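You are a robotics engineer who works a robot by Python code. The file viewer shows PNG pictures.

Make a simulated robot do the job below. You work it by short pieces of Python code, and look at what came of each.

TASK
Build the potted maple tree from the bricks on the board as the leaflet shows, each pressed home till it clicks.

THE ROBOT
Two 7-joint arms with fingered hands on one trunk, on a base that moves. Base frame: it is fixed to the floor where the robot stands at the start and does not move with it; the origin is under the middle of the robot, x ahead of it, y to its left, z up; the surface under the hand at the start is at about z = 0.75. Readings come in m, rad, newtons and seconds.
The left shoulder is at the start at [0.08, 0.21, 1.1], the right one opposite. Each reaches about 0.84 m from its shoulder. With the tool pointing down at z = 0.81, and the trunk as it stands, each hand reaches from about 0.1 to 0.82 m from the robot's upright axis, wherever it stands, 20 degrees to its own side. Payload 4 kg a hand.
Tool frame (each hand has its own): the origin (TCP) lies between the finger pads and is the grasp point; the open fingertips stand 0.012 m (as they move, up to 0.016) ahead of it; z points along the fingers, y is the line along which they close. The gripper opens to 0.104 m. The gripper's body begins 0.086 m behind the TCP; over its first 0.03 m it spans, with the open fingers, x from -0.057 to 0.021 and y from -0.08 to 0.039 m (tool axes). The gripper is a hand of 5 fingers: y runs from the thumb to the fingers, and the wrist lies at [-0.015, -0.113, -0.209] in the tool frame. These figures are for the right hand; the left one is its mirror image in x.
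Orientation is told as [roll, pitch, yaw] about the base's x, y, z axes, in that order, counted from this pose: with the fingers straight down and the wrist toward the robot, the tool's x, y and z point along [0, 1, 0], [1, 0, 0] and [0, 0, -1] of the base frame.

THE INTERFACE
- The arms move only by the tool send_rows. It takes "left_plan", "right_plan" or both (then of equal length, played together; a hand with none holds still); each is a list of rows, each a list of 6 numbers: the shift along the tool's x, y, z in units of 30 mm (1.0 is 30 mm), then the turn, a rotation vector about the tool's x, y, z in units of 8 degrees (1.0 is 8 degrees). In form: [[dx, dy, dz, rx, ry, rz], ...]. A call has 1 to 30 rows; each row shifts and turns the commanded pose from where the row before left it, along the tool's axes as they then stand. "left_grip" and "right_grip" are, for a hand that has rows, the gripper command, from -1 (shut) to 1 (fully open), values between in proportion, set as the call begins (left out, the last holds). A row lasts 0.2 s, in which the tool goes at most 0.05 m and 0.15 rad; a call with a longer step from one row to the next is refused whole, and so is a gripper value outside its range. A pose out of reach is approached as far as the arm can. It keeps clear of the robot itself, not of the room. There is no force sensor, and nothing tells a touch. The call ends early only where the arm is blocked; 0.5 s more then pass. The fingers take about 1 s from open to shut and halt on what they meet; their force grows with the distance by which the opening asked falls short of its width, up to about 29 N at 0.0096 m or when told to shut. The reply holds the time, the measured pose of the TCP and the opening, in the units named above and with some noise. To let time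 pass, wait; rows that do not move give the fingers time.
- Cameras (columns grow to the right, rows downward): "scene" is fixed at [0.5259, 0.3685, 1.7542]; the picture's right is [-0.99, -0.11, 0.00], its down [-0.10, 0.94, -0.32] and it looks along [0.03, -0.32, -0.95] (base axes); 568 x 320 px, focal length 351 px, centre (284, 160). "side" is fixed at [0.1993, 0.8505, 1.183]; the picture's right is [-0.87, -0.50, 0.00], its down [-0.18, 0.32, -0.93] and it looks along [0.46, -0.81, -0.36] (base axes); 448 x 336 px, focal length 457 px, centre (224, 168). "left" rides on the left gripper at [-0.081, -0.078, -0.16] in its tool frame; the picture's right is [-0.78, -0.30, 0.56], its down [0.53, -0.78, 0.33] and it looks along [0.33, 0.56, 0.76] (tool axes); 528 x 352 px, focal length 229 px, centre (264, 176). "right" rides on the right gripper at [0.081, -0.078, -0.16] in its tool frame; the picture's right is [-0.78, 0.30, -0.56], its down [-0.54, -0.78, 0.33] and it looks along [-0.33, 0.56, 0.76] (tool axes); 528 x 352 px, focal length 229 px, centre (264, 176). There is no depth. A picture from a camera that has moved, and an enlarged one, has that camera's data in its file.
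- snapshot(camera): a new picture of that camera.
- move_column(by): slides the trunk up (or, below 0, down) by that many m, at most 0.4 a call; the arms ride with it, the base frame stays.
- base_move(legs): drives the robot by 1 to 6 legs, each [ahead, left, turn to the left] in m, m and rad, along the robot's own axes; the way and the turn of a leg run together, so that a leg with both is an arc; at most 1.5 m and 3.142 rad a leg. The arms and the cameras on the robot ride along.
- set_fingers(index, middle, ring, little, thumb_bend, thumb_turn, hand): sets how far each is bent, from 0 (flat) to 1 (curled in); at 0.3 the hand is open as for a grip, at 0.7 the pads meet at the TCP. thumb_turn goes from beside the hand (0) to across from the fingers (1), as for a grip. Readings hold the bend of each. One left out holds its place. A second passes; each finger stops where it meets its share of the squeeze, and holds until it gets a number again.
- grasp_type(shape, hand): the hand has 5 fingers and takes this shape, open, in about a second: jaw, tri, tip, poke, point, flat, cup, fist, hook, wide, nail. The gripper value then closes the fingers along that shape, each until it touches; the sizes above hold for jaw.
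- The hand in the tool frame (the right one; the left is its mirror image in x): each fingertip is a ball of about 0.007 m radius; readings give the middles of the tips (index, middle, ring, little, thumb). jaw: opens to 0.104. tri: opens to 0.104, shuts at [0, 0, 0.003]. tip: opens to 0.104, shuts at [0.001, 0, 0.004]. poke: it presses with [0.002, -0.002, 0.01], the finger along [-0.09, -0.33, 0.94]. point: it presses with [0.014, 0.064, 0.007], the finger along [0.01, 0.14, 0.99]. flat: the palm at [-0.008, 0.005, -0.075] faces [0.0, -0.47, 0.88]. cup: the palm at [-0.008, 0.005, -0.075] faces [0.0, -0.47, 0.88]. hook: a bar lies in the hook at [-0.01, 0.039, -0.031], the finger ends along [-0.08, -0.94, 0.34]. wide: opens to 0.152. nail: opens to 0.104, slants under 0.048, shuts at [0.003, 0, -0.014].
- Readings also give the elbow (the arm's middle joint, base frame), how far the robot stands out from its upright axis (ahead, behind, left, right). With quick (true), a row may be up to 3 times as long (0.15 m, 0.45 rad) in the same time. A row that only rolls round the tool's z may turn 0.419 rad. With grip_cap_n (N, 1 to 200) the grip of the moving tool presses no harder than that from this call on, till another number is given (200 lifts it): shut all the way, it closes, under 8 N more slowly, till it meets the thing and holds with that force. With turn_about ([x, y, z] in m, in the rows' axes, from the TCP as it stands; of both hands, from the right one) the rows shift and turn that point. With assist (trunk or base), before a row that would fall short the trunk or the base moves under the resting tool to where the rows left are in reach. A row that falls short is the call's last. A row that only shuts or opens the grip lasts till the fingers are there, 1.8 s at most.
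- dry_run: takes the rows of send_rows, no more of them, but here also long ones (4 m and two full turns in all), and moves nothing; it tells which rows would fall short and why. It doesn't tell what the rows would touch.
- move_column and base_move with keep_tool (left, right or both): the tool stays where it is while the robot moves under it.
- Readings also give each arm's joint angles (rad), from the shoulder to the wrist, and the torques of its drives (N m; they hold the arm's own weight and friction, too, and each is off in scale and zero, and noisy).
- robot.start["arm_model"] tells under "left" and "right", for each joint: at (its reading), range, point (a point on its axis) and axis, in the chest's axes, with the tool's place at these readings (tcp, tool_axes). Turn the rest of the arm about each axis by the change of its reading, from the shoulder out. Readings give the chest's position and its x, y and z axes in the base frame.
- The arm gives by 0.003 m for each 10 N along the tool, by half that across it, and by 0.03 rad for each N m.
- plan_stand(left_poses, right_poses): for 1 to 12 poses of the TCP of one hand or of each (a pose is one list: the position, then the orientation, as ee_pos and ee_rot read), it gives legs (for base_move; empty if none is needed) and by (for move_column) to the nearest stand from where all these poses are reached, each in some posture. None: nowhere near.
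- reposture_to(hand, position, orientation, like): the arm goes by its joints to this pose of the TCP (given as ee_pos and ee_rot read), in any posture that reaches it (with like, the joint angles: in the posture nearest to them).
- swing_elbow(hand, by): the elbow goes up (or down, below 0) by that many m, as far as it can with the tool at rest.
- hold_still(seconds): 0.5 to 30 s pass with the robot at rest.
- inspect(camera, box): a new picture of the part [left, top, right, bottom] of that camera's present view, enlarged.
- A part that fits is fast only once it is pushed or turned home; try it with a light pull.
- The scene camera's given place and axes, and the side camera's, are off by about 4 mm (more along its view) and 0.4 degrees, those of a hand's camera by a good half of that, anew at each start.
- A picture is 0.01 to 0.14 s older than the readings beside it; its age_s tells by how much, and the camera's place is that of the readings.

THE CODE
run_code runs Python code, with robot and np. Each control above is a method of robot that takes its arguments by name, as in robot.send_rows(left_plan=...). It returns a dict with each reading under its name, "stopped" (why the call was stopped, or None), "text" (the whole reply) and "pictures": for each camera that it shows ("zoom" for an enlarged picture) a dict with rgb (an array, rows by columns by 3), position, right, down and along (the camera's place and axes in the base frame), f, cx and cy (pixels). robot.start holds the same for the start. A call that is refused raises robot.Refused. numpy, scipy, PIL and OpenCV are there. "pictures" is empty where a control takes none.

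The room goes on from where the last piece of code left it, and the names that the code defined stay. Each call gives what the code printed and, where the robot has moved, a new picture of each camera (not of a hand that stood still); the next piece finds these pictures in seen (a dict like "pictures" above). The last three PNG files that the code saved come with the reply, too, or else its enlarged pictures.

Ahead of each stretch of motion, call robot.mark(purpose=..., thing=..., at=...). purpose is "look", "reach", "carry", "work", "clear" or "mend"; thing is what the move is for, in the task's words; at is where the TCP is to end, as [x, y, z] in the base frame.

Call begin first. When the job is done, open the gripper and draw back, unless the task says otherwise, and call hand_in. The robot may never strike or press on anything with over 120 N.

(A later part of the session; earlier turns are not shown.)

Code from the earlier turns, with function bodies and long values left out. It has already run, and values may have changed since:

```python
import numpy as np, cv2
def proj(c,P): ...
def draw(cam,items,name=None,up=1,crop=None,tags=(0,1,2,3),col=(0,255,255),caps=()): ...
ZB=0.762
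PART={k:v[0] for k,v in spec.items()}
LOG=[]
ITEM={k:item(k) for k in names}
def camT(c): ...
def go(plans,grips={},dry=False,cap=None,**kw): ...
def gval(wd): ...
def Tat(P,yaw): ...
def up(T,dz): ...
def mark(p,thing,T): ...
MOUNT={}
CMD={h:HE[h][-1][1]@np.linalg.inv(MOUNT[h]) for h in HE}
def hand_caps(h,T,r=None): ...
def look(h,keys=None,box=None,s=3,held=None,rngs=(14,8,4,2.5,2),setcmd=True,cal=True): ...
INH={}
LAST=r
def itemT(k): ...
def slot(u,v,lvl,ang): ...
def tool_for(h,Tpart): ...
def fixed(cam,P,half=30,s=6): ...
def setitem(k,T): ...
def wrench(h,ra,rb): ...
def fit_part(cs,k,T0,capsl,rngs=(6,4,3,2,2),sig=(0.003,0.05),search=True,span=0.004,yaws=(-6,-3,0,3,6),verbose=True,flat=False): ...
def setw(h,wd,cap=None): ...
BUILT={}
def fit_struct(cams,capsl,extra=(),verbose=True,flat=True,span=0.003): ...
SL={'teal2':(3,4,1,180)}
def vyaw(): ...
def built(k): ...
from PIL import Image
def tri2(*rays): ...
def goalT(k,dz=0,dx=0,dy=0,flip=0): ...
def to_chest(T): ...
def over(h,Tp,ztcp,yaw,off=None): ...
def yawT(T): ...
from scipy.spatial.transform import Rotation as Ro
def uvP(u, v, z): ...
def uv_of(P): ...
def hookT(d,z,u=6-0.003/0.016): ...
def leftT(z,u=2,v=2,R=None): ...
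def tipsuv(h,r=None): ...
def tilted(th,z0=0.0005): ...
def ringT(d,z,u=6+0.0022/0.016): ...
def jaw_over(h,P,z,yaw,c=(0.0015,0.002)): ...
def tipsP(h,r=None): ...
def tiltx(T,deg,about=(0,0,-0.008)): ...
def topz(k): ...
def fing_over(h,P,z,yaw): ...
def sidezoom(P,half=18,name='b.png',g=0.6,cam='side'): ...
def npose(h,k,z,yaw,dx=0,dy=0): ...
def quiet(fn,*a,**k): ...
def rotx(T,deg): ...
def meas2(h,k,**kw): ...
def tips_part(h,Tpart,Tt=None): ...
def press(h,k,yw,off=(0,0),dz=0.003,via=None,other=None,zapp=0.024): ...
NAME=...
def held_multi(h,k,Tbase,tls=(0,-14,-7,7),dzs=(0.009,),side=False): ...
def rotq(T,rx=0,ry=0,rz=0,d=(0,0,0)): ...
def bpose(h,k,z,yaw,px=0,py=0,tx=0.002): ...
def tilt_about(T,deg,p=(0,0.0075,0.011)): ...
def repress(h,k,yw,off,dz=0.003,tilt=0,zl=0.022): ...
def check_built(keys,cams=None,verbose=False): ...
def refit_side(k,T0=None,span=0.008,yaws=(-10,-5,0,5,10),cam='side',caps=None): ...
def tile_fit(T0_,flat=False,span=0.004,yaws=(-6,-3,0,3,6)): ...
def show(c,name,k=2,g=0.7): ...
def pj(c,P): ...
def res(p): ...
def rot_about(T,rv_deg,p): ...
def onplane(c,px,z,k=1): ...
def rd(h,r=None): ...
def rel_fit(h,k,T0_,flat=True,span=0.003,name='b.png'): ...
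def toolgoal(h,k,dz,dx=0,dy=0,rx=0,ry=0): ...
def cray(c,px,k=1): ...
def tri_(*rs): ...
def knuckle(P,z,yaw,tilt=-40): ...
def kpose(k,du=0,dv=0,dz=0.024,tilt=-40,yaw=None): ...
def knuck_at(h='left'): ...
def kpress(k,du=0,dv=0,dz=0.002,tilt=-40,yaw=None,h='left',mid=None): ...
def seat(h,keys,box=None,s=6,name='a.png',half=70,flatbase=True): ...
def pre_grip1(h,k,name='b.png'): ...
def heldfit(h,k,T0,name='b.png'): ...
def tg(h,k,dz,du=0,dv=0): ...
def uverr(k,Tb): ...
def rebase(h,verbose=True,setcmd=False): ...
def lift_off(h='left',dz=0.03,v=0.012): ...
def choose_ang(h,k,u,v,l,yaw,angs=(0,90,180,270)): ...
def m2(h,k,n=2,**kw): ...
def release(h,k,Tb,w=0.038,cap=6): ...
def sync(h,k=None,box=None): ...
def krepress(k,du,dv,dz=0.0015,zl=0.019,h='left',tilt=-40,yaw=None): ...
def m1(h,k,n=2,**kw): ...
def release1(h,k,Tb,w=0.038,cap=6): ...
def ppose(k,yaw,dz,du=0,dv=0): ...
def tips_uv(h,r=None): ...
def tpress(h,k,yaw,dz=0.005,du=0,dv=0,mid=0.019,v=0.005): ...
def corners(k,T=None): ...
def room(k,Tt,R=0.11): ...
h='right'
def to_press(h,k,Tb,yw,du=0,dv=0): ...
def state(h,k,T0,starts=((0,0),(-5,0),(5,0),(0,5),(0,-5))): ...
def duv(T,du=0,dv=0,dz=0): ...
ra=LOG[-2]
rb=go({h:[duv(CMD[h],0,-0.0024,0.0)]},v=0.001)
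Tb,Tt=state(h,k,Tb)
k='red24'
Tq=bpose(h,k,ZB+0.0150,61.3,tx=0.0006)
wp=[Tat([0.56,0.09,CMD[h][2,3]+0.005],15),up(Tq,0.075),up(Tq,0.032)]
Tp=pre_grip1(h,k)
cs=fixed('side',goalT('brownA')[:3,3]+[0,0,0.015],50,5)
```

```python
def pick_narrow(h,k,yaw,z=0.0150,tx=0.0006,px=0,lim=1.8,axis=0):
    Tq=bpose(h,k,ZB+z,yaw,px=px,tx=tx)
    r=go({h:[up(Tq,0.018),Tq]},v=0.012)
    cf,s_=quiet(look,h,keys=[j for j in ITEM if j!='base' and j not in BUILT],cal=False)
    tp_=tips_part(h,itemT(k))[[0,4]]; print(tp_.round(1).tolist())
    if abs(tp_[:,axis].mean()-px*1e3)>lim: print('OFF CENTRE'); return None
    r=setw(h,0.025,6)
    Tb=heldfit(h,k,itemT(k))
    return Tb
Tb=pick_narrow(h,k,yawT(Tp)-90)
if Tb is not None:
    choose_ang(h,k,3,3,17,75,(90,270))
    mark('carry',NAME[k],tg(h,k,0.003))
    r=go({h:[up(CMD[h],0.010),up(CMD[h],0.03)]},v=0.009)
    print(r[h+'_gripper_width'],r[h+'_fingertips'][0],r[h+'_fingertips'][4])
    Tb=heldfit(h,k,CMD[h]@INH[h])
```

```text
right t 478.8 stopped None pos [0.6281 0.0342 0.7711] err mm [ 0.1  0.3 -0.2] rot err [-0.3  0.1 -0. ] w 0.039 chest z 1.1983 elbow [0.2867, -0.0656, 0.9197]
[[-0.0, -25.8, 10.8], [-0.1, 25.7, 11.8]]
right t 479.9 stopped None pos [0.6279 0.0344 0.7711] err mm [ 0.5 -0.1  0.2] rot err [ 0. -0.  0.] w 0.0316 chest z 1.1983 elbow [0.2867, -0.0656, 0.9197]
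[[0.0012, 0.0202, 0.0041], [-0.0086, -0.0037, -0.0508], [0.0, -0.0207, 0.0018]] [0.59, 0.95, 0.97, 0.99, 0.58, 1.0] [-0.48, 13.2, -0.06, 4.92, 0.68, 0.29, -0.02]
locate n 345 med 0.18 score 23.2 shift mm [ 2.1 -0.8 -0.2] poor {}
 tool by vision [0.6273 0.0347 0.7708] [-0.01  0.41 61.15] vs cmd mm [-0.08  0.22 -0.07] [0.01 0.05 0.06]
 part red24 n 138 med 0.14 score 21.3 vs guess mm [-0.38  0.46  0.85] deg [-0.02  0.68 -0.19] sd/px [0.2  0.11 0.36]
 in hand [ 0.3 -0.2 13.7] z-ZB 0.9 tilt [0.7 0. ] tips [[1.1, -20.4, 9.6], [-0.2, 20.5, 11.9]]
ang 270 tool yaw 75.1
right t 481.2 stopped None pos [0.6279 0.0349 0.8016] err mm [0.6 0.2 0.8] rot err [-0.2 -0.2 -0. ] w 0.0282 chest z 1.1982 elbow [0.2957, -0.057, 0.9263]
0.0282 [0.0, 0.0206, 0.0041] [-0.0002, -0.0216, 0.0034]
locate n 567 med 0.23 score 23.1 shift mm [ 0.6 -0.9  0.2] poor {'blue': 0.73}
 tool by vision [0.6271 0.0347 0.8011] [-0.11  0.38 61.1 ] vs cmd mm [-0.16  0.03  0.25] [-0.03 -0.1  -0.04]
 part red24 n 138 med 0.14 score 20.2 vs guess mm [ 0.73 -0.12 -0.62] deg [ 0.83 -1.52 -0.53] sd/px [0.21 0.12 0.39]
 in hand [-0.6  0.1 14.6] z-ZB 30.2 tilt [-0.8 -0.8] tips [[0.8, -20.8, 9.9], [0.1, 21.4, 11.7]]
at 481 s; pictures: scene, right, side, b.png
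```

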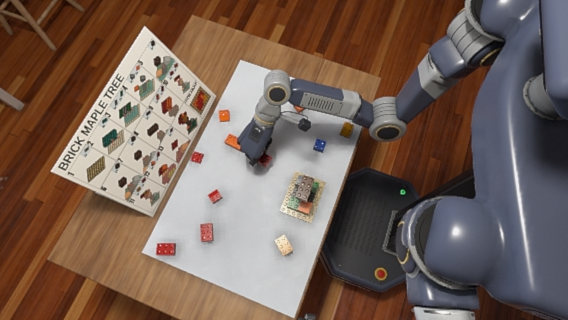

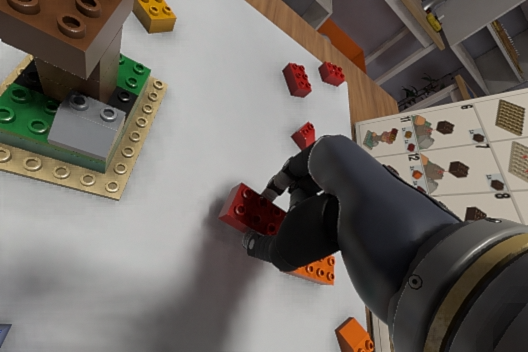

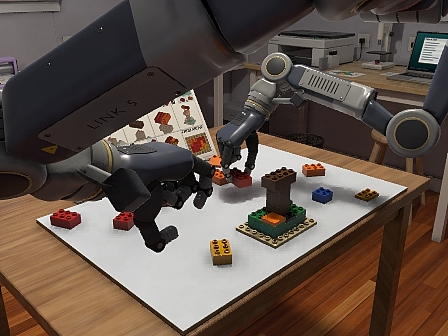

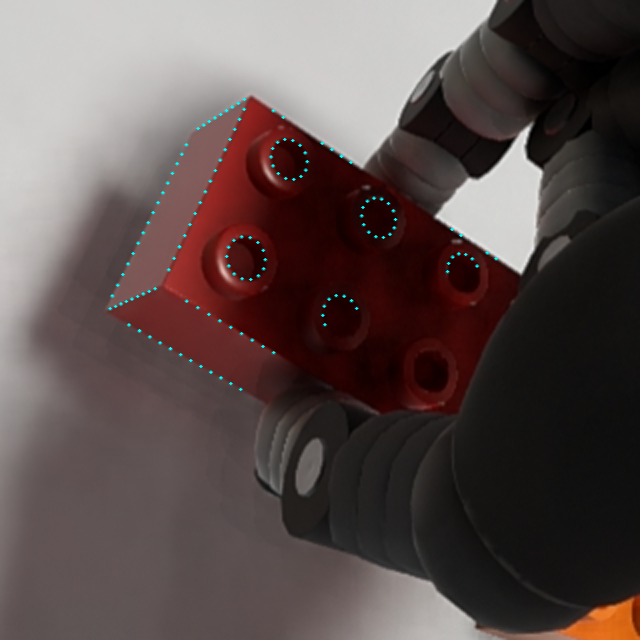

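```python
BIAS=np.zeros(3)
def meas3(h,k,T0=None,held=True,setcmd=True,refs=None,name='a.png',other=False):
    global BIAS
    loose=[j for j in ITEM if j!=k and j!='base' and j not in BUILT]
    cf,s_=quiet(look,h,held=k if held else None,keys=loose,setcmd=setcmd,cal=False)
    print(s_.split('\n')[0][:70])
    Tt_=camT(cf)@np.linalg.inv(MOUNT[h]);caps=hand_caps(h,Tt_)
    if T0 is None:T0=Tt_@INH[h]
    Pc=goalT(k)[:3,3].copy(); Pc[2]=(Pc[2]+0.04+ZB)/2
    hh=max(50,(goalT(k)[2,3]+0.075-ZB)/2*457/0.84/0.9)
    cs=fixed('side',Pc,hh,5)
    cams=[cf,cs]; cp=[caps,caps]
    it=ITEM.pop(k,None)
    _,s2=quiet(fit_struct,cams,cp,extra=[(PART[k],T0[:3,:3],T0[:3,3])]); print(s2.strip())
    Tb,s3=quiet(fit_part,cams,k,T0,cp,search=True,span=0.003,yaws=(-3,0,3)); print(s3.strip()[:45])
    if held:INH[h]=np.linalg.inv(Tt_)@Tb
    setitem(k,Tb)
    refs=refs or [j for j in BUILT if SL[j][2]+3==SL[k][2] or SL[j][2]==SL[k][2]]
    B=slot(0,0,0,0); bs=[]
    for j in refs:
        Tr,s4=quiet(fit_part,cams,j,itemT(j),cp,search=False,rngs=(4,3,2,2),sig=(0.001,0.004))
        b=(Tr[:3,3]-itemT(j)[:3,3])@B[:3,:3]*1e3; bs.append(b); print('   ref',j,b.round(2),s4.strip()[:40])
    BIAS=np.mean(bs,0)
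    its=[ITEM[j] for j in ITEM]
    c=proj(cf,Tb[:3,3])
    a=draw(cf,its,caps=caps,crop=[c[0]-180,c[1]-180,c[0]+180,c[1]+180],up=2);b=draw(cs,its,caps=caps,up=1.5)
    Hh=max(a.shape[0],b.shape[0]);pad=lambda im:np.pad(im,((0,Hh-im.shape[0]),(0,0),(0,0)))
    Image.fromarray((255*(np.hstack([pad(a),pad(b)])/255.)**0.7).astype(np.uint8)).save(name)
    if held: ITEM.pop(k)
    d=(Tb[:3,3]-goalT(k)[:3,3])@B[:3,:3]*1e3-BIAS
    rv=np.degrees(Ro.from_matrix(Tb[:3,:3]@goalT(k)[:3,:3].T).as_rotvec())@B[:3,:3]
    print(' => uvz err',d.round(2),'rot u,v,z',rv.round(2),'in hand',((np.linalg.inv(Tt_)@Tb)[:3,3]*1000).round(1))
    return Tb,d
def tg(h,k,dz,du=0,dv=0):
    T=goalT(k,dz+BIAS[2]*1e-3); B=slot(0,0,0,0); T[:3,3]+=B[:3,0]*(du+BIAS[0]*1e-3)+B[:3,1]*(dv+BIAS[1]*1e-3)
    return tool_for(h,T)
Tg=tg(h,k,0.015)
Wm=Tat([0.612,0.06,Tg[2,3]+0.012],65)
wp=[Wm,up(Tg,0.014),Tg]
print(quiet(go,{h:wp},dry=True)[0].split('\n')[0])
r=go({h:wp},v=0.028)
Tb,d=meas3(h,k)
```

```text
every row is in reach
right t 484.1 stopped None pos [0.4961 0.1455 0.8954] err mm [-0.2  0.3  0.8] rot err [0.1 0.3 0.2] w 0.0281 chest z 1.1983 elbow [0.2641, -0.043, 0.9196]
locate n 215 med 0.18 score 24.4 shift mm [ 2.7 -3.3  3. ] poor {}
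base n 2708 med 0.5 score 14.9 moved mm [ 0.06 -0.47 -0.  ] deg [-0.    0.    0.17]
part red24 n 303 med 0.61 score 20.0 vs guess
   ref brown24 [ 0.4   0.82 -0.43] part brown24 n 309 med 0.46 score 19.7 v
 => uvz err [-0.1   0.21 14.69] rot u,v,z [-0.34 -0.68  2.15] in hand [-2.   0.7 16.6]
at 484 s; pictures: scene, right, side, a.png
```

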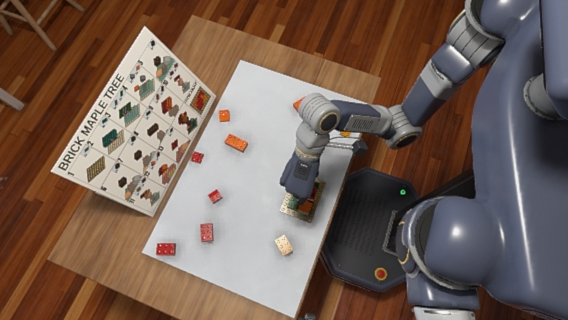

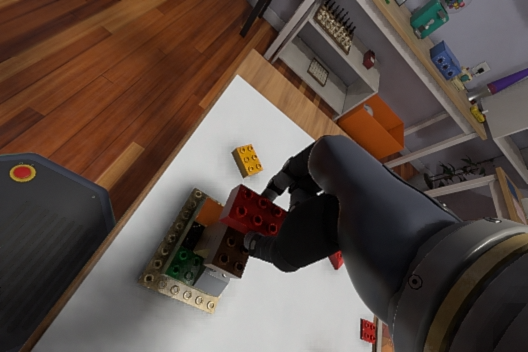

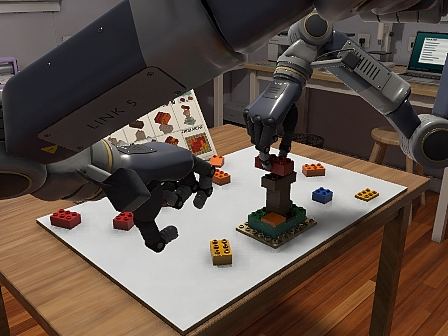

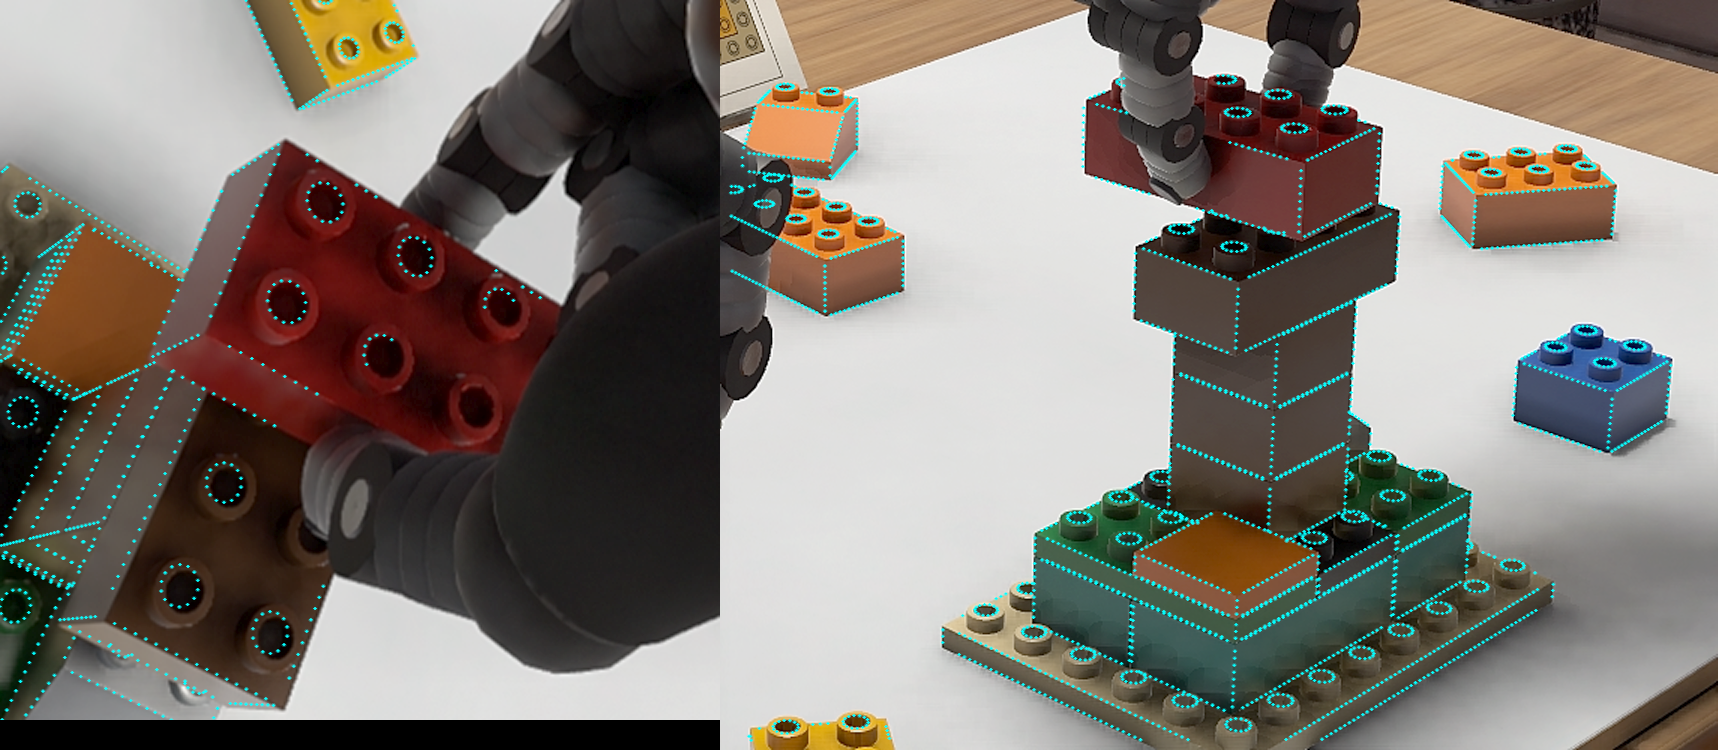

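```python
def meas3(h,k,T0=None,held=True,setcmd=True,refs=None,name='a.png',starts=((0,0),),sig=(0.003,0.05)):
    global BIAS
    it=ITEM.pop(k,None)
    Tt0=CMD[h]; caps=hand_caps(h,Tt0)
    Tguess=Tt0@INH[h] if T0 is None else T0
    Pc=goalT(k)[:3,3].copy(); Pc[2]=(Pc[2]+0.04+ZB)/2
    hh=max(50,(goalT(k)[2,3]+0.075-ZB)/2*457/0.84/0.9)
    cs=fixed('side',Pc,hh,5)
    _,s2=quiet(fit_struct,[cs],[caps],extra=[(PART[k],Tguess[:3,:3],Tguess[:3,3])]); print(s2.strip())
    if not held: setitem(k,Tguess)
    cf,s_=quiet(look,h,held=k if held else None,keys=[j for j in ITEM if j!=k],setcmd=setcmd,cal=False)
    ITEM.pop(k,None)
    print(s_.split('\n')[0][:110])
    Tt_=camT(cf)@np.linalg.inv(MOUNT[h]);caps=hand_caps(h,Tt_)
    if T0 is None:T0=Tt_@INH[h]
    cams=[cf,cs]; cp=[caps,caps]
    best=None
    for rx,ry in starts:
        T_,s3=quiet(fit_part,cams,k,rotq(T0,rx,ry),cp,search=True,span=0.003 if len(starts)==1 else 0.002,yaws=(-3,0,3) if len(starts)==1 else (0,),sig=sig)
        sc=float(s3.split('score')[1].split()[0]); med=float(s3.split('med')[1].split()[0])
        if best is None or sc-5*med>best[0]: best=(sc-5*med,T_,s3)
    Tb=best[1]; print(best[2].strip()[:45])
    if held:INH[h]=np.linalg.inv(Tt_)@Tb
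    setitem(k,Tb)
    refs=refs or [j for j in BUILT if j!=k and (SL[j][2]+3==SL[k][2] or SL[j][2]==SL[k][2])]
    B=slot(0,0,0,0); bs=[]
    for j in refs:
        try:
            Tr,s4=quiet(fit_part,cams,j,itemT(j),cp,search=False,rngs=(4,3,2,2),sig=(0.001,0.004))
        except Exception as e: continue
        b=(Tr[:3,3]-itemT(j)[:3,3])@B[:3,:3]*1e3; bs.append(b); print('   ref',j,b.round(2),s4.strip()[:40])
    BIAS=np.median(bs,0)
    its=[ITEM[j] for j in ITEM]
    c=proj(cf,Tb[:3,3])
    a=draw(cf,its,caps=caps,crop=[c[0]-180,c[1]-180,c[0]+180,c[1]+180],up=2);b=draw(cs,its,caps=caps,up=1.5)
    Hh=max(a.shape[0],b.shape[0]);pad=lambda im:np.pad(im,((0,Hh-im.shape[0]),(0,0),(0,0)))
    Image.fromarray((255*(np.hstack([pad(a),pad(b)])/255.)**0.7).astype(np.uint8)).save(name)
    if held: ITEM.pop(k)
    d=(Tb[:3,3]-goalT(k)[:3,3])@B[:3,:3]*1e3-BIAS
    rv=np.degrees(Ro.from_matrix(Tb[:3,:3]@goalT(k)[:3,:3].T).as_rotvec())@B[:3,:3]
    print(' => uvz err',d.round(2),'rot u,v,z',rv.round(2),'in hand',((np.linalg.inv(Tt_)@Tb)[:3,3]*1000).round(1))
    globals()['TT_']=Tt_
    return Tb,d
def uv_of(P):
    B=slot(0,0,0,0); d_=(np.asarray(P)-B[:3,3])@B[:3,:3]; return np.array([d_[0]/0.016,d_[1]/0.016,d_[2]*1e3])
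Tb,d=meas3(h,k)
```

```text
base n 1484 med 0.36 score 15.9 moved mm [-0.07  0.42  0.  ] deg [ 0.   -0.   -0.22]
locate n 1537 med 0.38 score 17.4 shift mm [ 0.3 -1.   1.4] poor {'green1': 1.22, 'brownB': 0.7}
part red24 n 307 med 0.27 score 23.2 vs guess
   ref brown24 [ 0.08 -0.05 -0.02] part brown24 n 307 med 0.19 score 20.1 v
 => uvz err [-0.15 -0.01 14.6 ] rot u,v,z [ 0.02 -0.24  2.64] in hand [-1.7  0.5 15.3]
at 484 s; pictures: a.png
```

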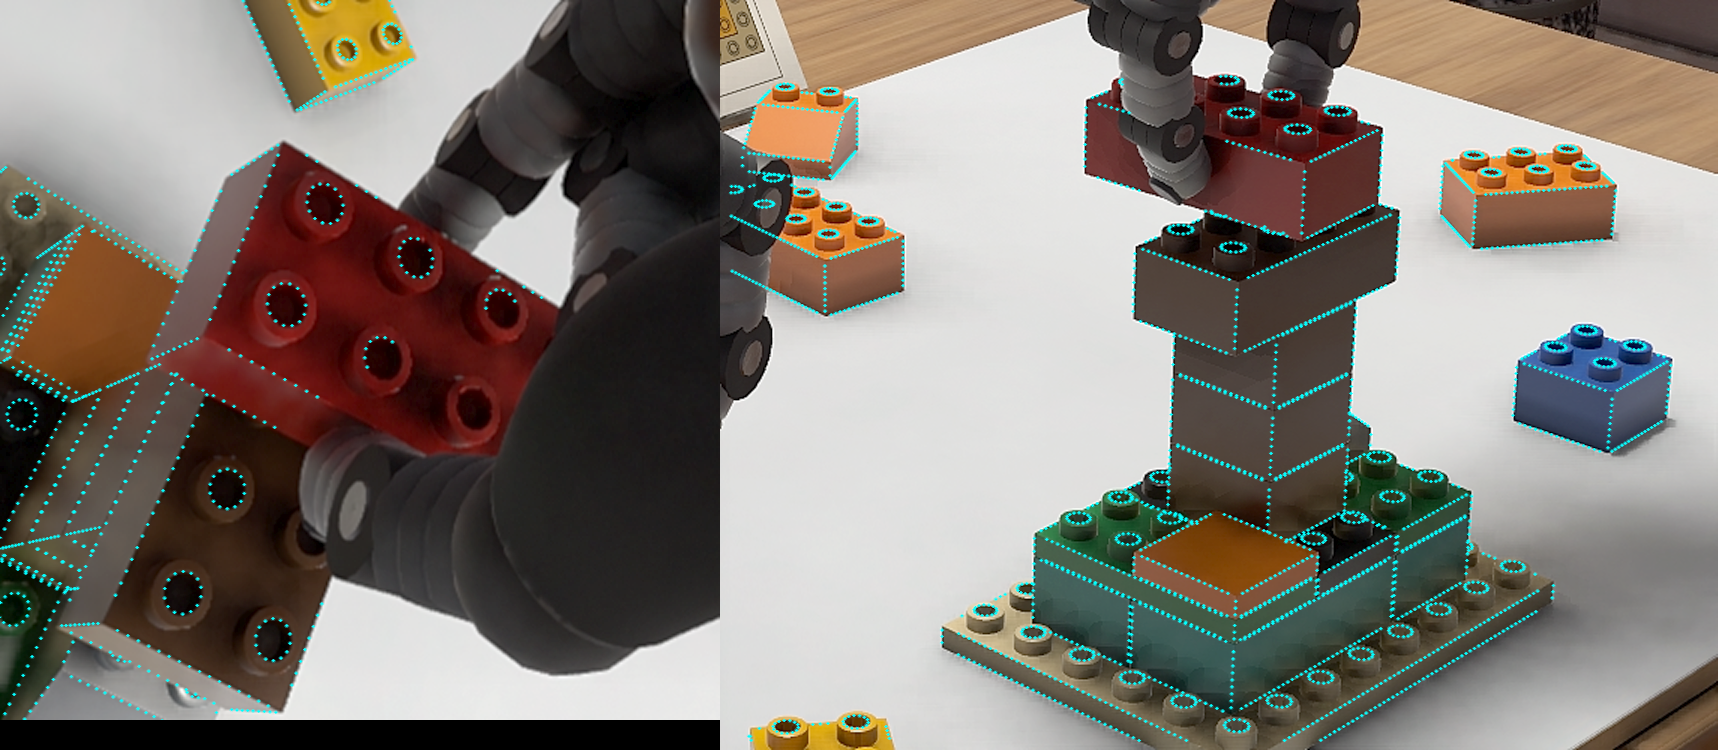

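```python
r=go({h:[tg(h,k,0.0068)]},v=0.005)
Tb,d=meas3(h,k)
```

```text
right t 485.3 stopped None pos [0.4965 0.1453 0.8863] err mm [ 1.4  0.4 -0.8] rot err [-0.1 -0.1 -0.2] w 0.0291 chest z 1.1983 elbow [0.2531, -0.0477, 0.9137]
base n 1417 med 0.37 score 15.6 moved mm [0.01 0.   0.  ] deg [ 0.   -0.    0.01]
locate n 1575 med 0.37 score 17.3 shift mm [ 0.1 -2.1 -0.5] poor {'green1': 1.3, 'black': 0.71}
part red24 n 302 med 0.29 score 22.0 vs guess
   ref brown24 [ 0.1  -0.03 -0.06] part brown24 n 238 med 0.19 score 19.2 v
 => uvz err [-0.34 -0.25  6.84] rot u,v,z [-0.21 -0.42 -2.13] in hand [-1.   0.4 15.1]
at 485 s; pictures: scene, right, side, a.png
```

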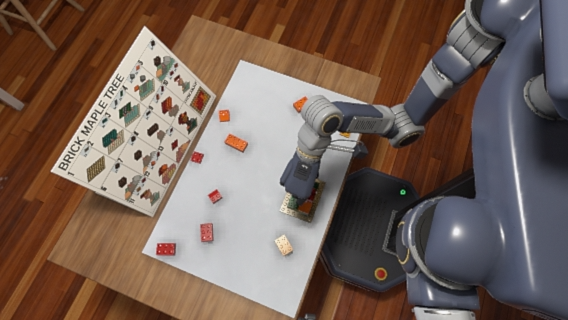

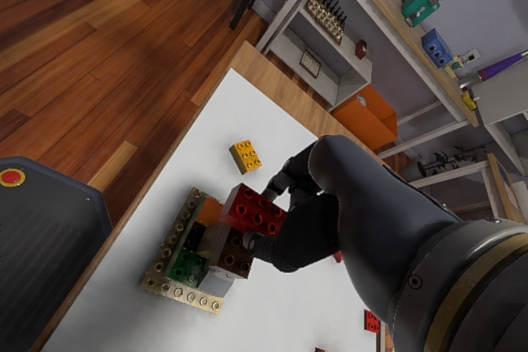

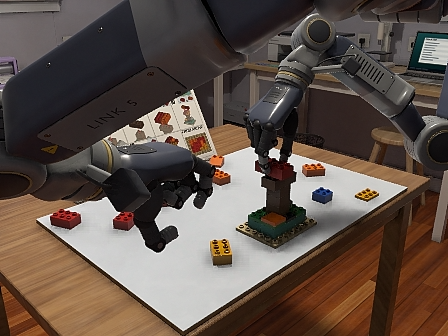

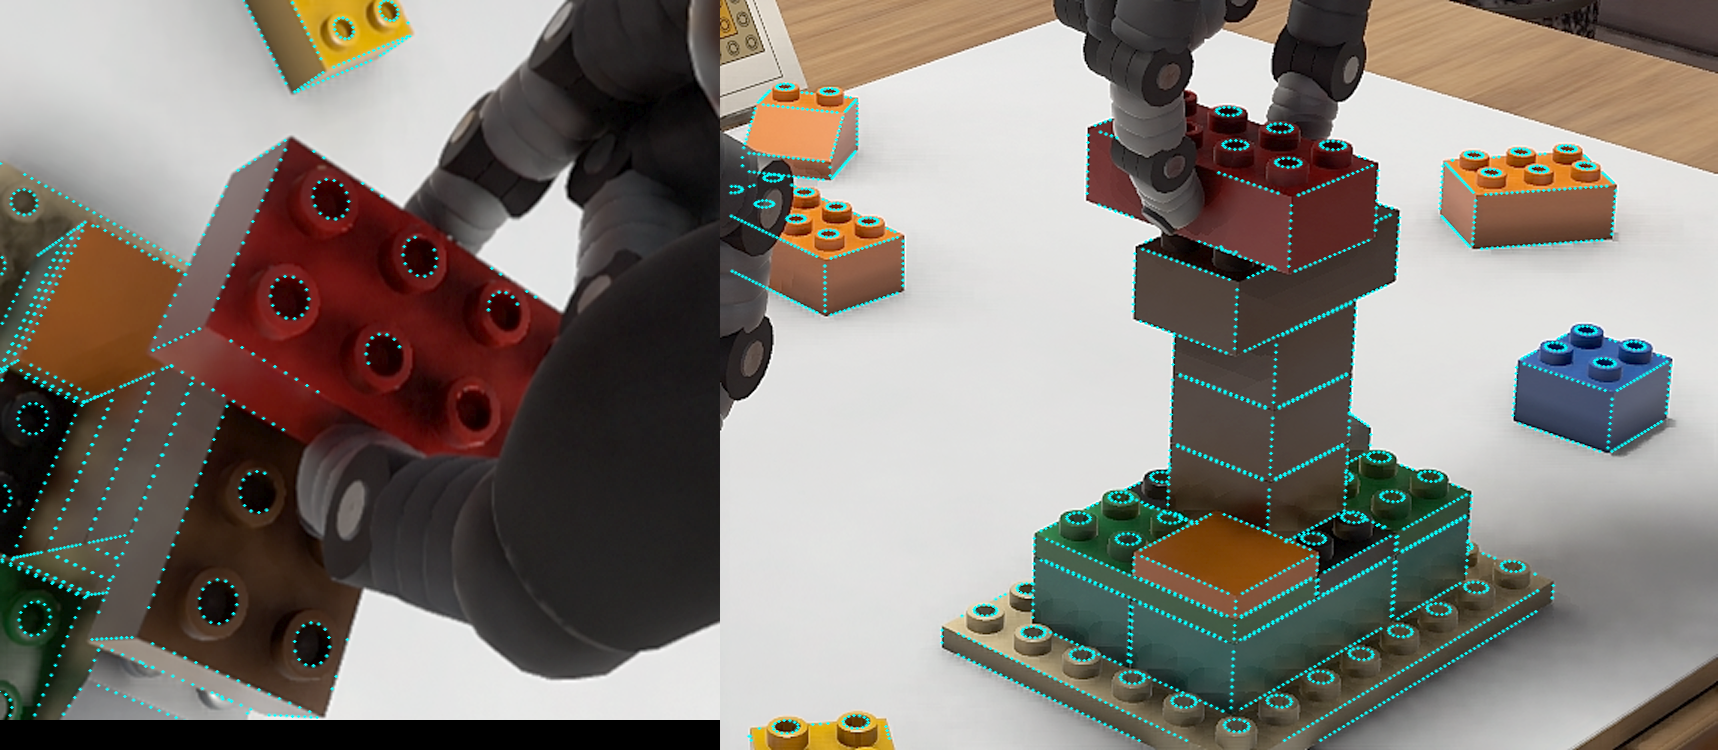

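```python
def tgr(h,k,dz,du=0,dv=0,rz=0):
    T=goalT(k,dz+BIAS[2]*1e-3); B=slot(0,0,0,0); T[:3,3]+=B[:3,0]*(du+BIAS[0]*1e-3)+B[:3,1]*(dv+BIAS[1]*1e-3)
    return tool_for(h,rotq(T,0,0,rz))
r=go({h:[tgr(h,k,0.0026,0,-0.0001,-0.8)]},v=0.003)
Tb,d=meas3(h,k)
```

```text
right t 486.3 stopped None pos [0.4955 0.1446 0.8831] err mm [-0.1 -0.1  0.3] rot err [0.1 0.1 0.2] w 0.0293 chest z 1.1983 elbow [0.2504, -0.0497, 0.9124]
base n 1405 med 0.35 score 15.7 moved mm [-0.03  0.03  0.  ] deg [ 0.   -0.   -0.03]
locate n 1527 med 0.36 score 16.8 shift mm [-0.8 -2.   0.6] poor {'green1': 1.33}
part red24 n 306 med 0.3 score 22.1 vs guess 
   ref brown24 [ 0.09 -0.04 -0.1 ] part brown24 n 218 med 0.16 score 19.1 v
 => uvz err [-0.15 -0.3   3.52] rot u,v,z [ 0.28 -0.03  0.14] in hand [-1.1  0.2 14.6]
at 486 s; pictures: scene, right, side, a.png
```

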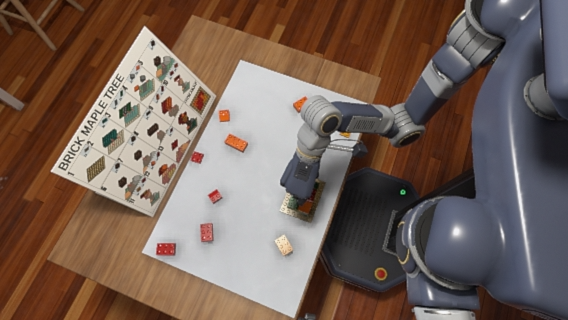

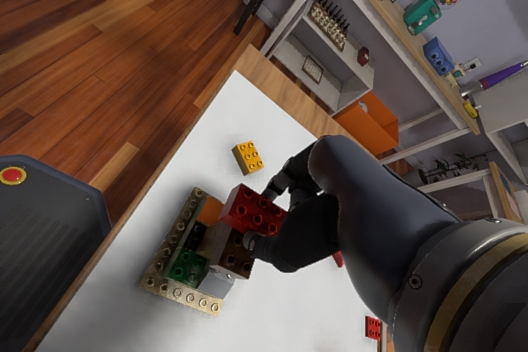

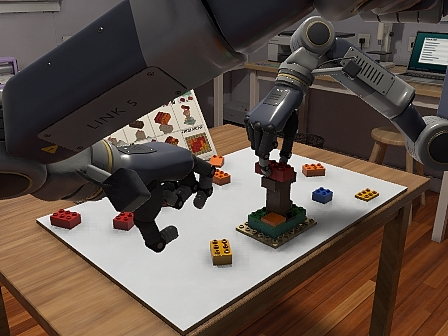

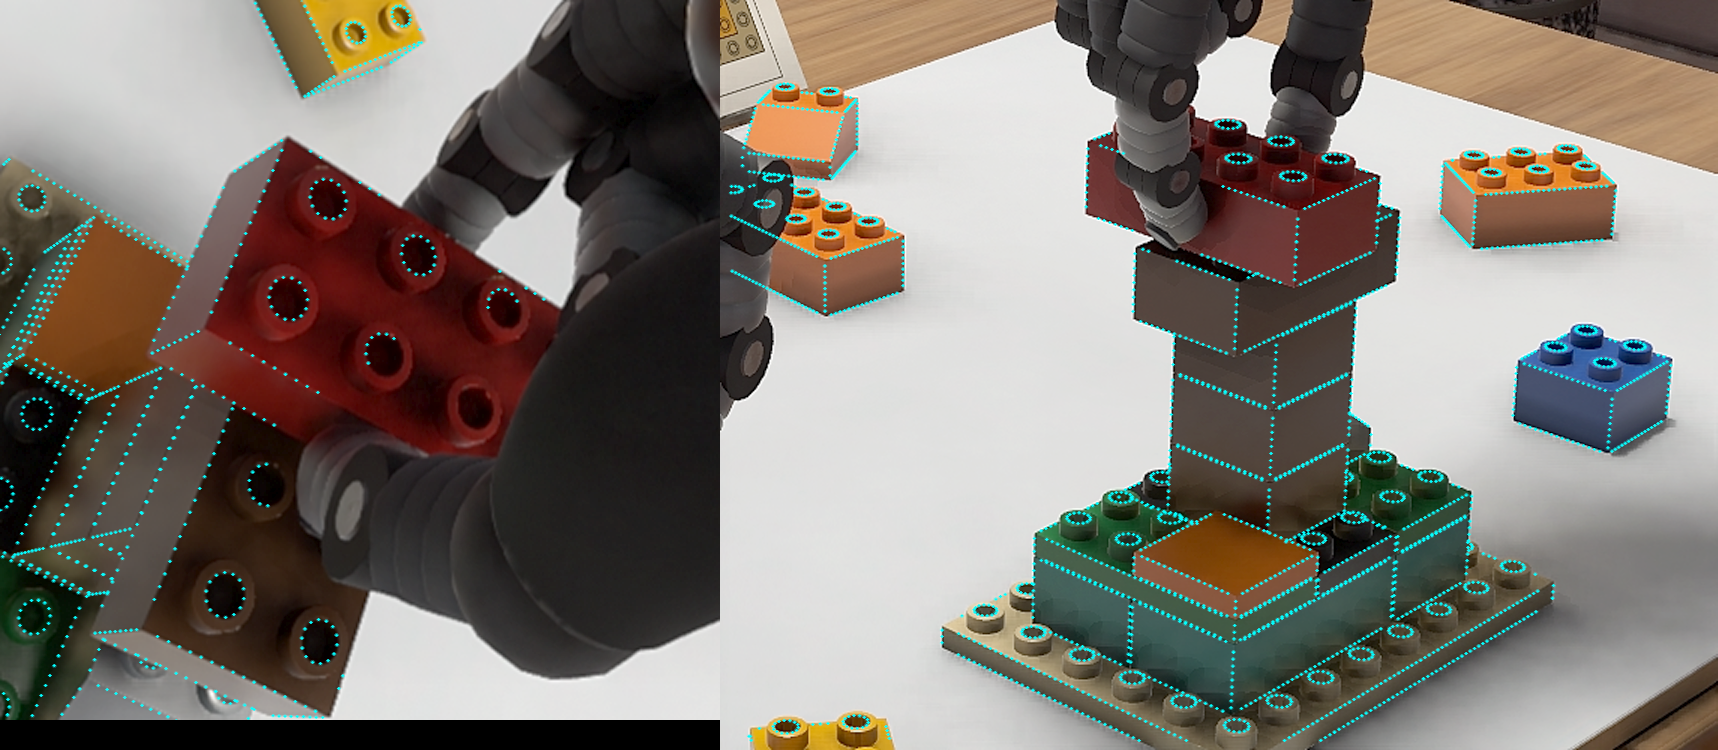

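```python
def release3(h,k,Tb,w=0.038,cap=6):
    mark('clear',NAME[k],up(CMD[h],0.024))
    r=setw(h,w,cap)
    (Tb,d),s_=quiet(meas3,h,k,T0=Tb,held=False); print(s_.strip().split('\n')[-1])
    ok=abs(d[0])<0.8 and abs(d[1])<0.8 and d[2]<4.4
    print('captured',ok); return Tb,ok
def to_press3(h,k,Tb,yw,du=0,dv=0,w=0.005,zc=0.0245):
    Pa=ppose(k,yw,zc,du,dv)
    mark('work',NAME[k],ppose(k,yw,0.005,du,dv))
    Pm=CMD[h].copy(); Pm[2,3]=Pa[2,3]-0.003
    r=go({h:[Pm,Pa]},v=0.012,blend=0.003)
    r=setw(h,w,200)
    (Tb,d),s_=quiet(meas3,h,k,T0=Tb,held=False); print(s_.strip().split('\n')[-1])
    print(tips_uv(h).tolist(),round((topz(k)-ZB)*1e3,1))
    return Tb
Tb,ok=release3(h,k,Tb)
if ok:
    yw=vyaw()+90
    Tb=to_press3(h,k,Tb,yw,0.0,0.04)
```

```text
right t 487.6 stopped None pos [0.4968 0.1461 0.881 ] err mm [ 1.5  0.9 -2.1] rot err [-0.1  0.1 -0.1] w 0.0389 chest z 1.1983 elbow [0.2532, -0.0514, 0.9127]
[[0.0001, 0.0266, 0.0028], [-0.0087, -0.0031, -0.05], [0.0002, -0.0259, 0.0032]] [0.55, 0.95, 0.98, 0.98, 0.55, 1.0] [-0.23, 11.51, 0.53, 4.05, 0.52, 0.54, -0.04]
 => uvz err [-0.18 -0.26  3.54] rot u,v,z [ 0.28 -0.16  0.26] in hand [-1.1  0.5 13.7]
captured True
right t 488.7 stopped None pos [0.4981 0.1446 0.9092] err mm [0.8 0.  0.4] rot err [-0.  -0.1  0.1] w 0.0392 chest z 1.1983 elbow [0.27, -0.0429, 0.9232]
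right t 490.2 stopped None pos [0.498  0.1448 0.9091] err mm [0.7 0.2 0.3] rot err [ 0.1 -0.1  0.1] w 0.0068 chest z 1.1983 elbow [0.27, -0.0429, 0.9232]
[[0.0022, 0.0059, 0.0029], [-0.0093, -0.0039, -0.0475], [0.0, -0.0076, 0.0024]] [0.71, 0.94, 0.96, 0.97, 0.67, 1.0] [-0.26, 11.92, 0.29, 3.98, 0.57, 0.54, 0.03]
 => uvz err [-0.12 -0.32  3.52] rot u,v,z [ 0.25 -0.33  0.18] in hand [ 1.3  0.2 41.1]
[[2.64, 2.92, 150.51], [3.49, 3.05, 150.99]] 128.0
at 490 s; pictures: scene, right, side, a.png
```

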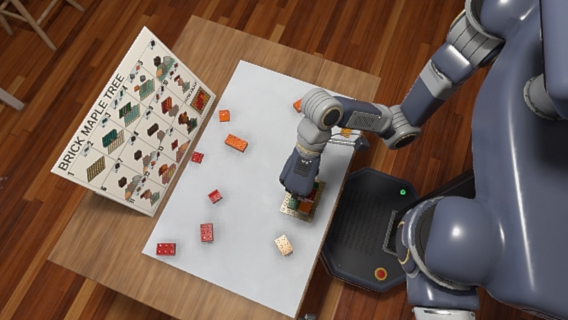

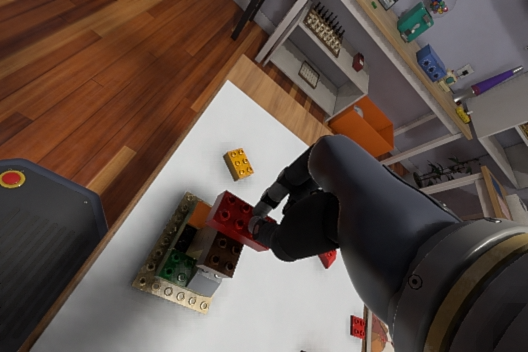

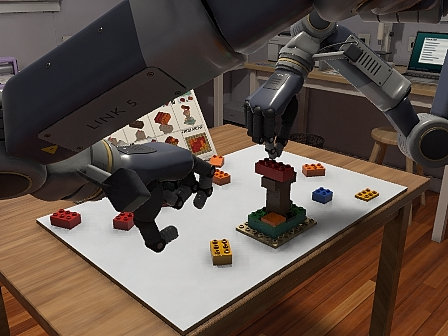

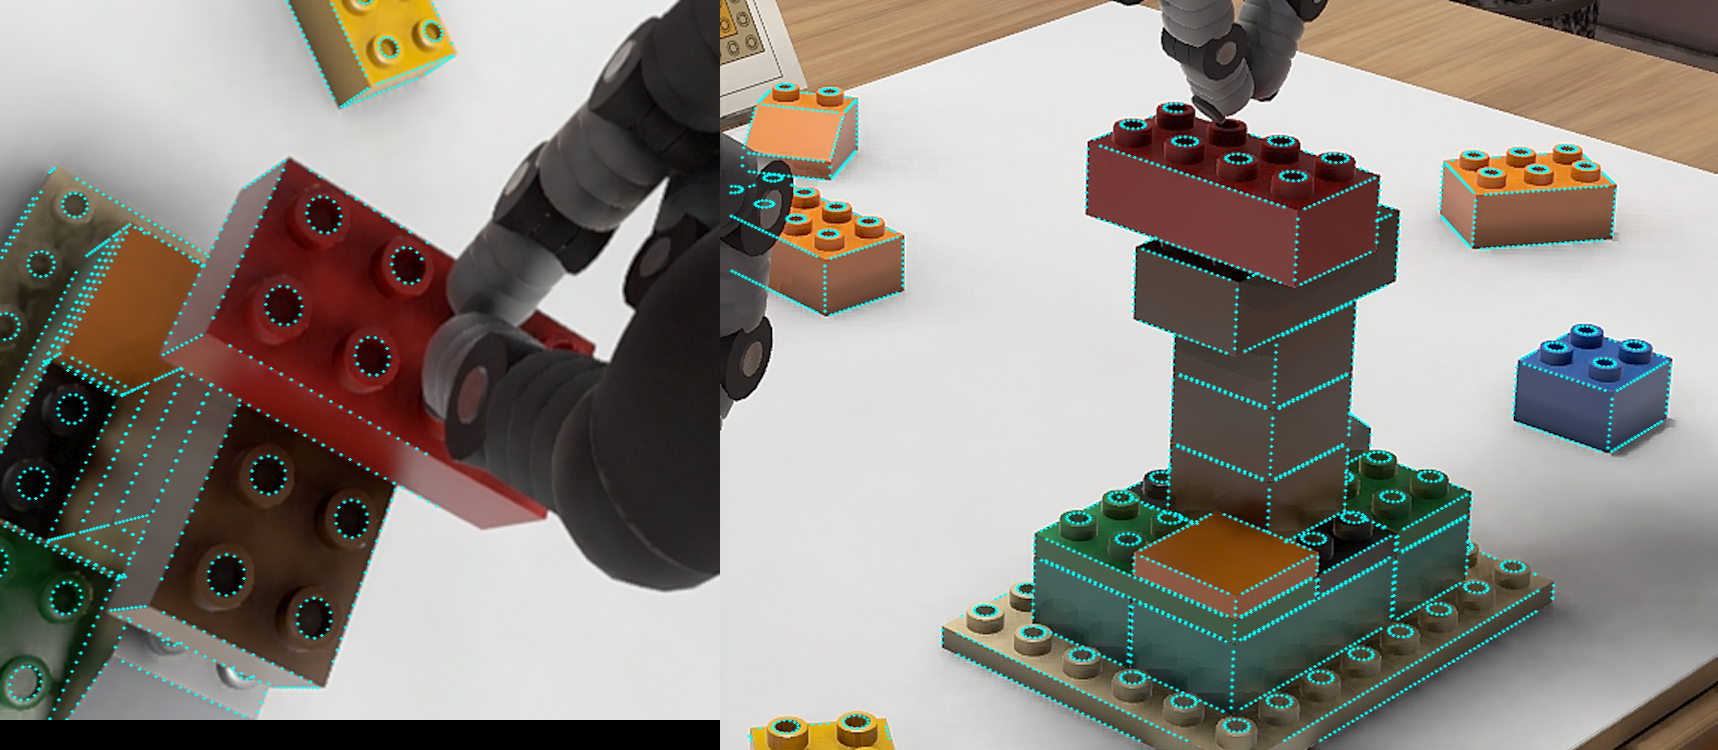

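```python
def after(h,k,Tb,ra=None):
    (Tb,d),s_=quiet(meas3,h,k,T0=goalT(k,0.001),held=False,setcmd=False,starts=((0,0),(-4,0),(4,0),(0,4),(0,-4)),sig=(0.004,0.15))
    print(s_.strip())
    g=goalT(k)[2,3]+BIAS[2]*1e-3
    print('corners',[(np.round(uv_of(c)[:2],2).tolist(),float(round((c[2]-g)*1e3,1))) for c in corners(k,Tb)])
    tp=np.array(LAST[h+'_fingertips'])[[0,4]]
    print('tips',np.array([uv_of(TT_[:3,:3]@t+TT_[:3,3]) for t in tp]).round(2).tolist(),'top',round((topz(k)-ZB)*1e3,1))
    P=goalT(k)[:3,3].copy(); P[2]=(P[2]+0.03+ZB+0.025)/2
    sidezoom(P,half=max(38,(goalT(k)[2,3]+0.02-ZB)/2*457/0.84/0.9+4),name='c.png',g=0.5)
    return Tb,d
rb=tpress(h,k,yw,0.0055,0.01,0.05)
Tb,d=after(h,k,Tb)
```

```text
right t 491.9 stopped None pos [0.4989 0.1473 0.899 ] err mm [1.5 2.9 9.2] rot err [ 0.7 -0.4  0.2] w 0.0049 chest z 1.1982 elbow [0.2602, -0.0451, 0.9172]
force [  0.7   2.7 -19. ] tips [0.0016, 0.0075, 0.0041] [0.0003, -0.0102, 0.0037] [0.69, 0.93, 0.95, 0.96, 0.67, 1.0]
base n 1402 med 0.35 score 15.5 moved mm [0.04 0.04 0.  ] deg [0.   0.   0.01]
locate n 1518 med 0.31 score 17.3 shift mm [ 0.5 -2.8 -1.1] poor {'green1': 1.49}
part red24 n 312 med 0.26 score 23.2 vs guess
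   ref brown24 [ 0.04  0.03 -0.2 ] part brown24 n 251 med 0.26 score 19.0 v
 => uvz err [-0.01 -0.32  1.15] rot u,v,z [-0.11 -5.77  0.03] in hand [ 0.9 -2.9 32.8]
corners [([4.0, 0.98], 2.8), ([2.01, 0.98], -0.4), ([2.01, 4.98], -0.5), ([4.0, 4.98], 2.7)]
tips [[2.39, 2.93, 138.69], [3.5, 3.01, 138.73]] top 128.0
at 492 s; pictures: scene, right, side, a.png, c.png
```

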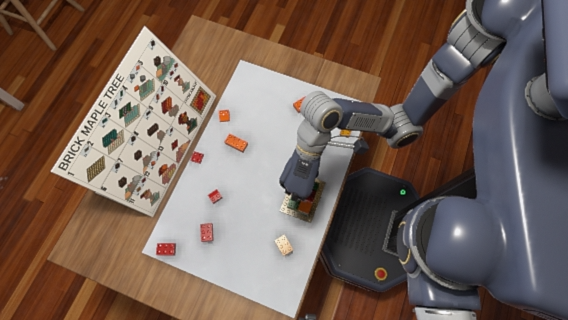

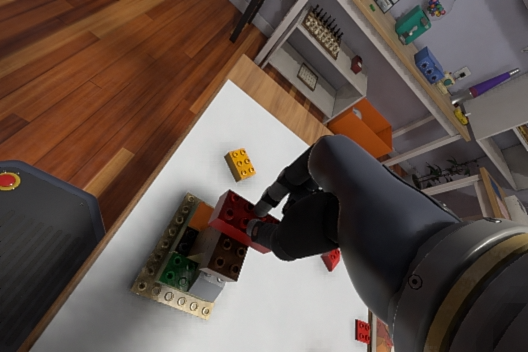

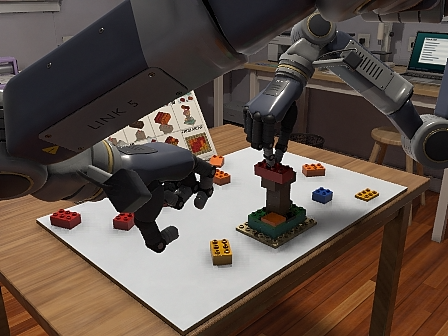

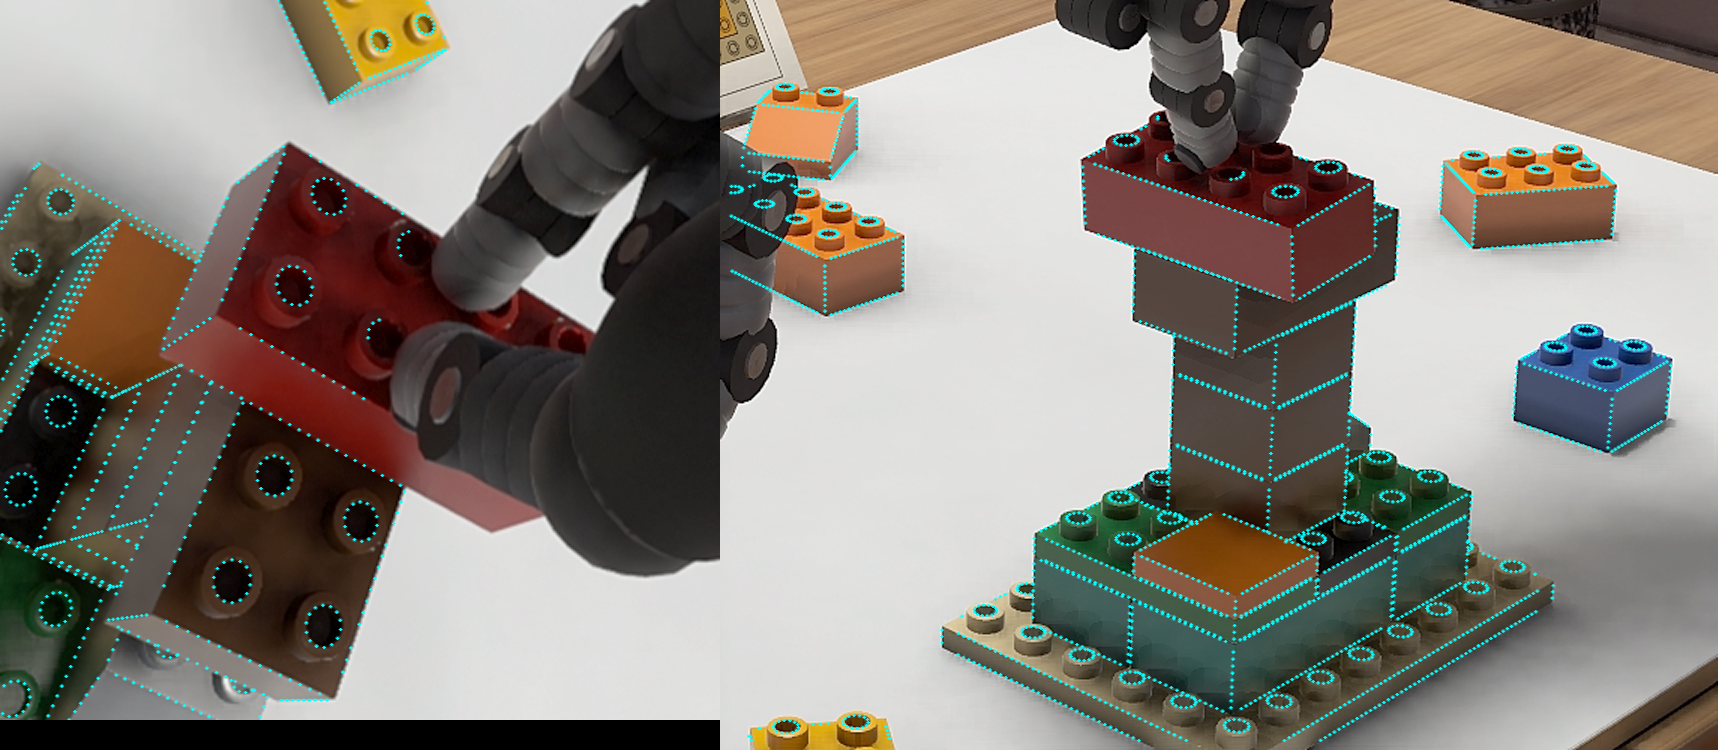

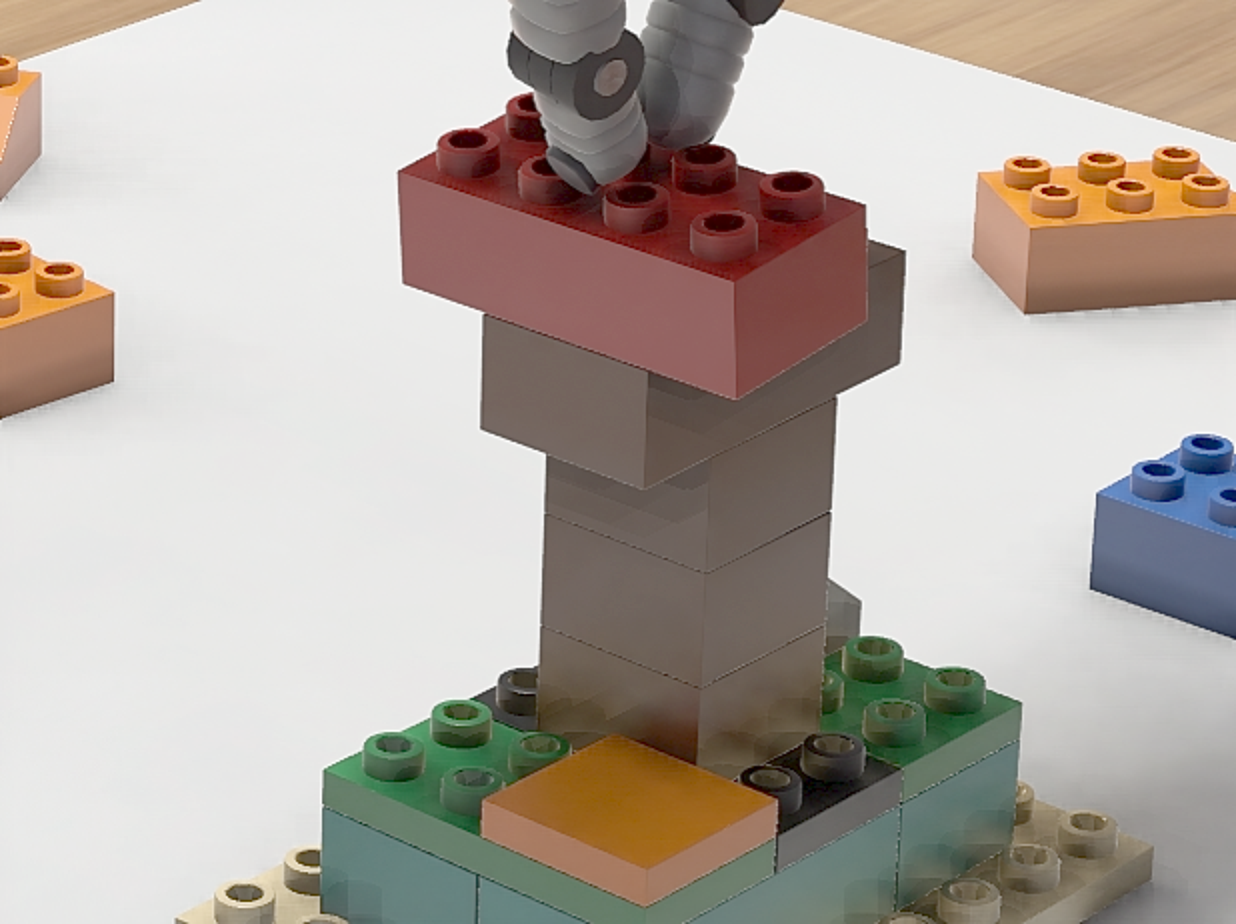

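```python
ra=LOG[-2]
rb=go({h:[duv(CMD[h],0.0026,0,0.0)]},v=0.001)
print('force',wrench(h,ra,rb)[0].round(1),rb[h+'_fingertips'][0],rb[h+'_fingertips'][4])
Tb,d=after(h,k,Tb)
```

```text
right t 493.4 stopped None pos [0.4973 0.1416 0.8947] err mm [ 0.6 -0.3  4.9] rot err [ 0.2  0.1 -0.1] w 0.0063 chest z 1.1986 elbow [0.2581, -0.0506, 0.9184]
force [  0.3  -1.1 -11.2] [0.0022, 0.0044, 0.0011] [0.0011, -0.005, 0.002]
base n 1364 med 0.37 score 15.2 moved mm [0.03 0.03 0.  ] deg [ 0.    0.   -0.01]
locate n 1458 med 0.36 score 16.0 shift mm [-0.3 -1.9 -0.5] poor {'green1': 1.35, 'brownB': 0.79}
part red24 n 328 med 0.3 score 22.2 vs guess 
   ref brown24 [-0.89  0.53 -1.23] part brown24 n 180 med 0.36 score 10.7 v
 => uvz err [-1.17 -0.95  0.87] rot u,v,z [ 0.18 -2.08  0.28] in hand [ 0.8  4.9 29.7]
corners [([3.88, 0.98], 1.4), ([1.88, 0.97], 0.2), ([1.86, 4.97], 0.4), ([3.86, 4.98], 1.6)]
tips [[2.91, 2.89, 137.08], [3.5, 2.96, 136.13]] top 128.0
at 493 s; pictures: scene, right, side, a.png, c.png
```

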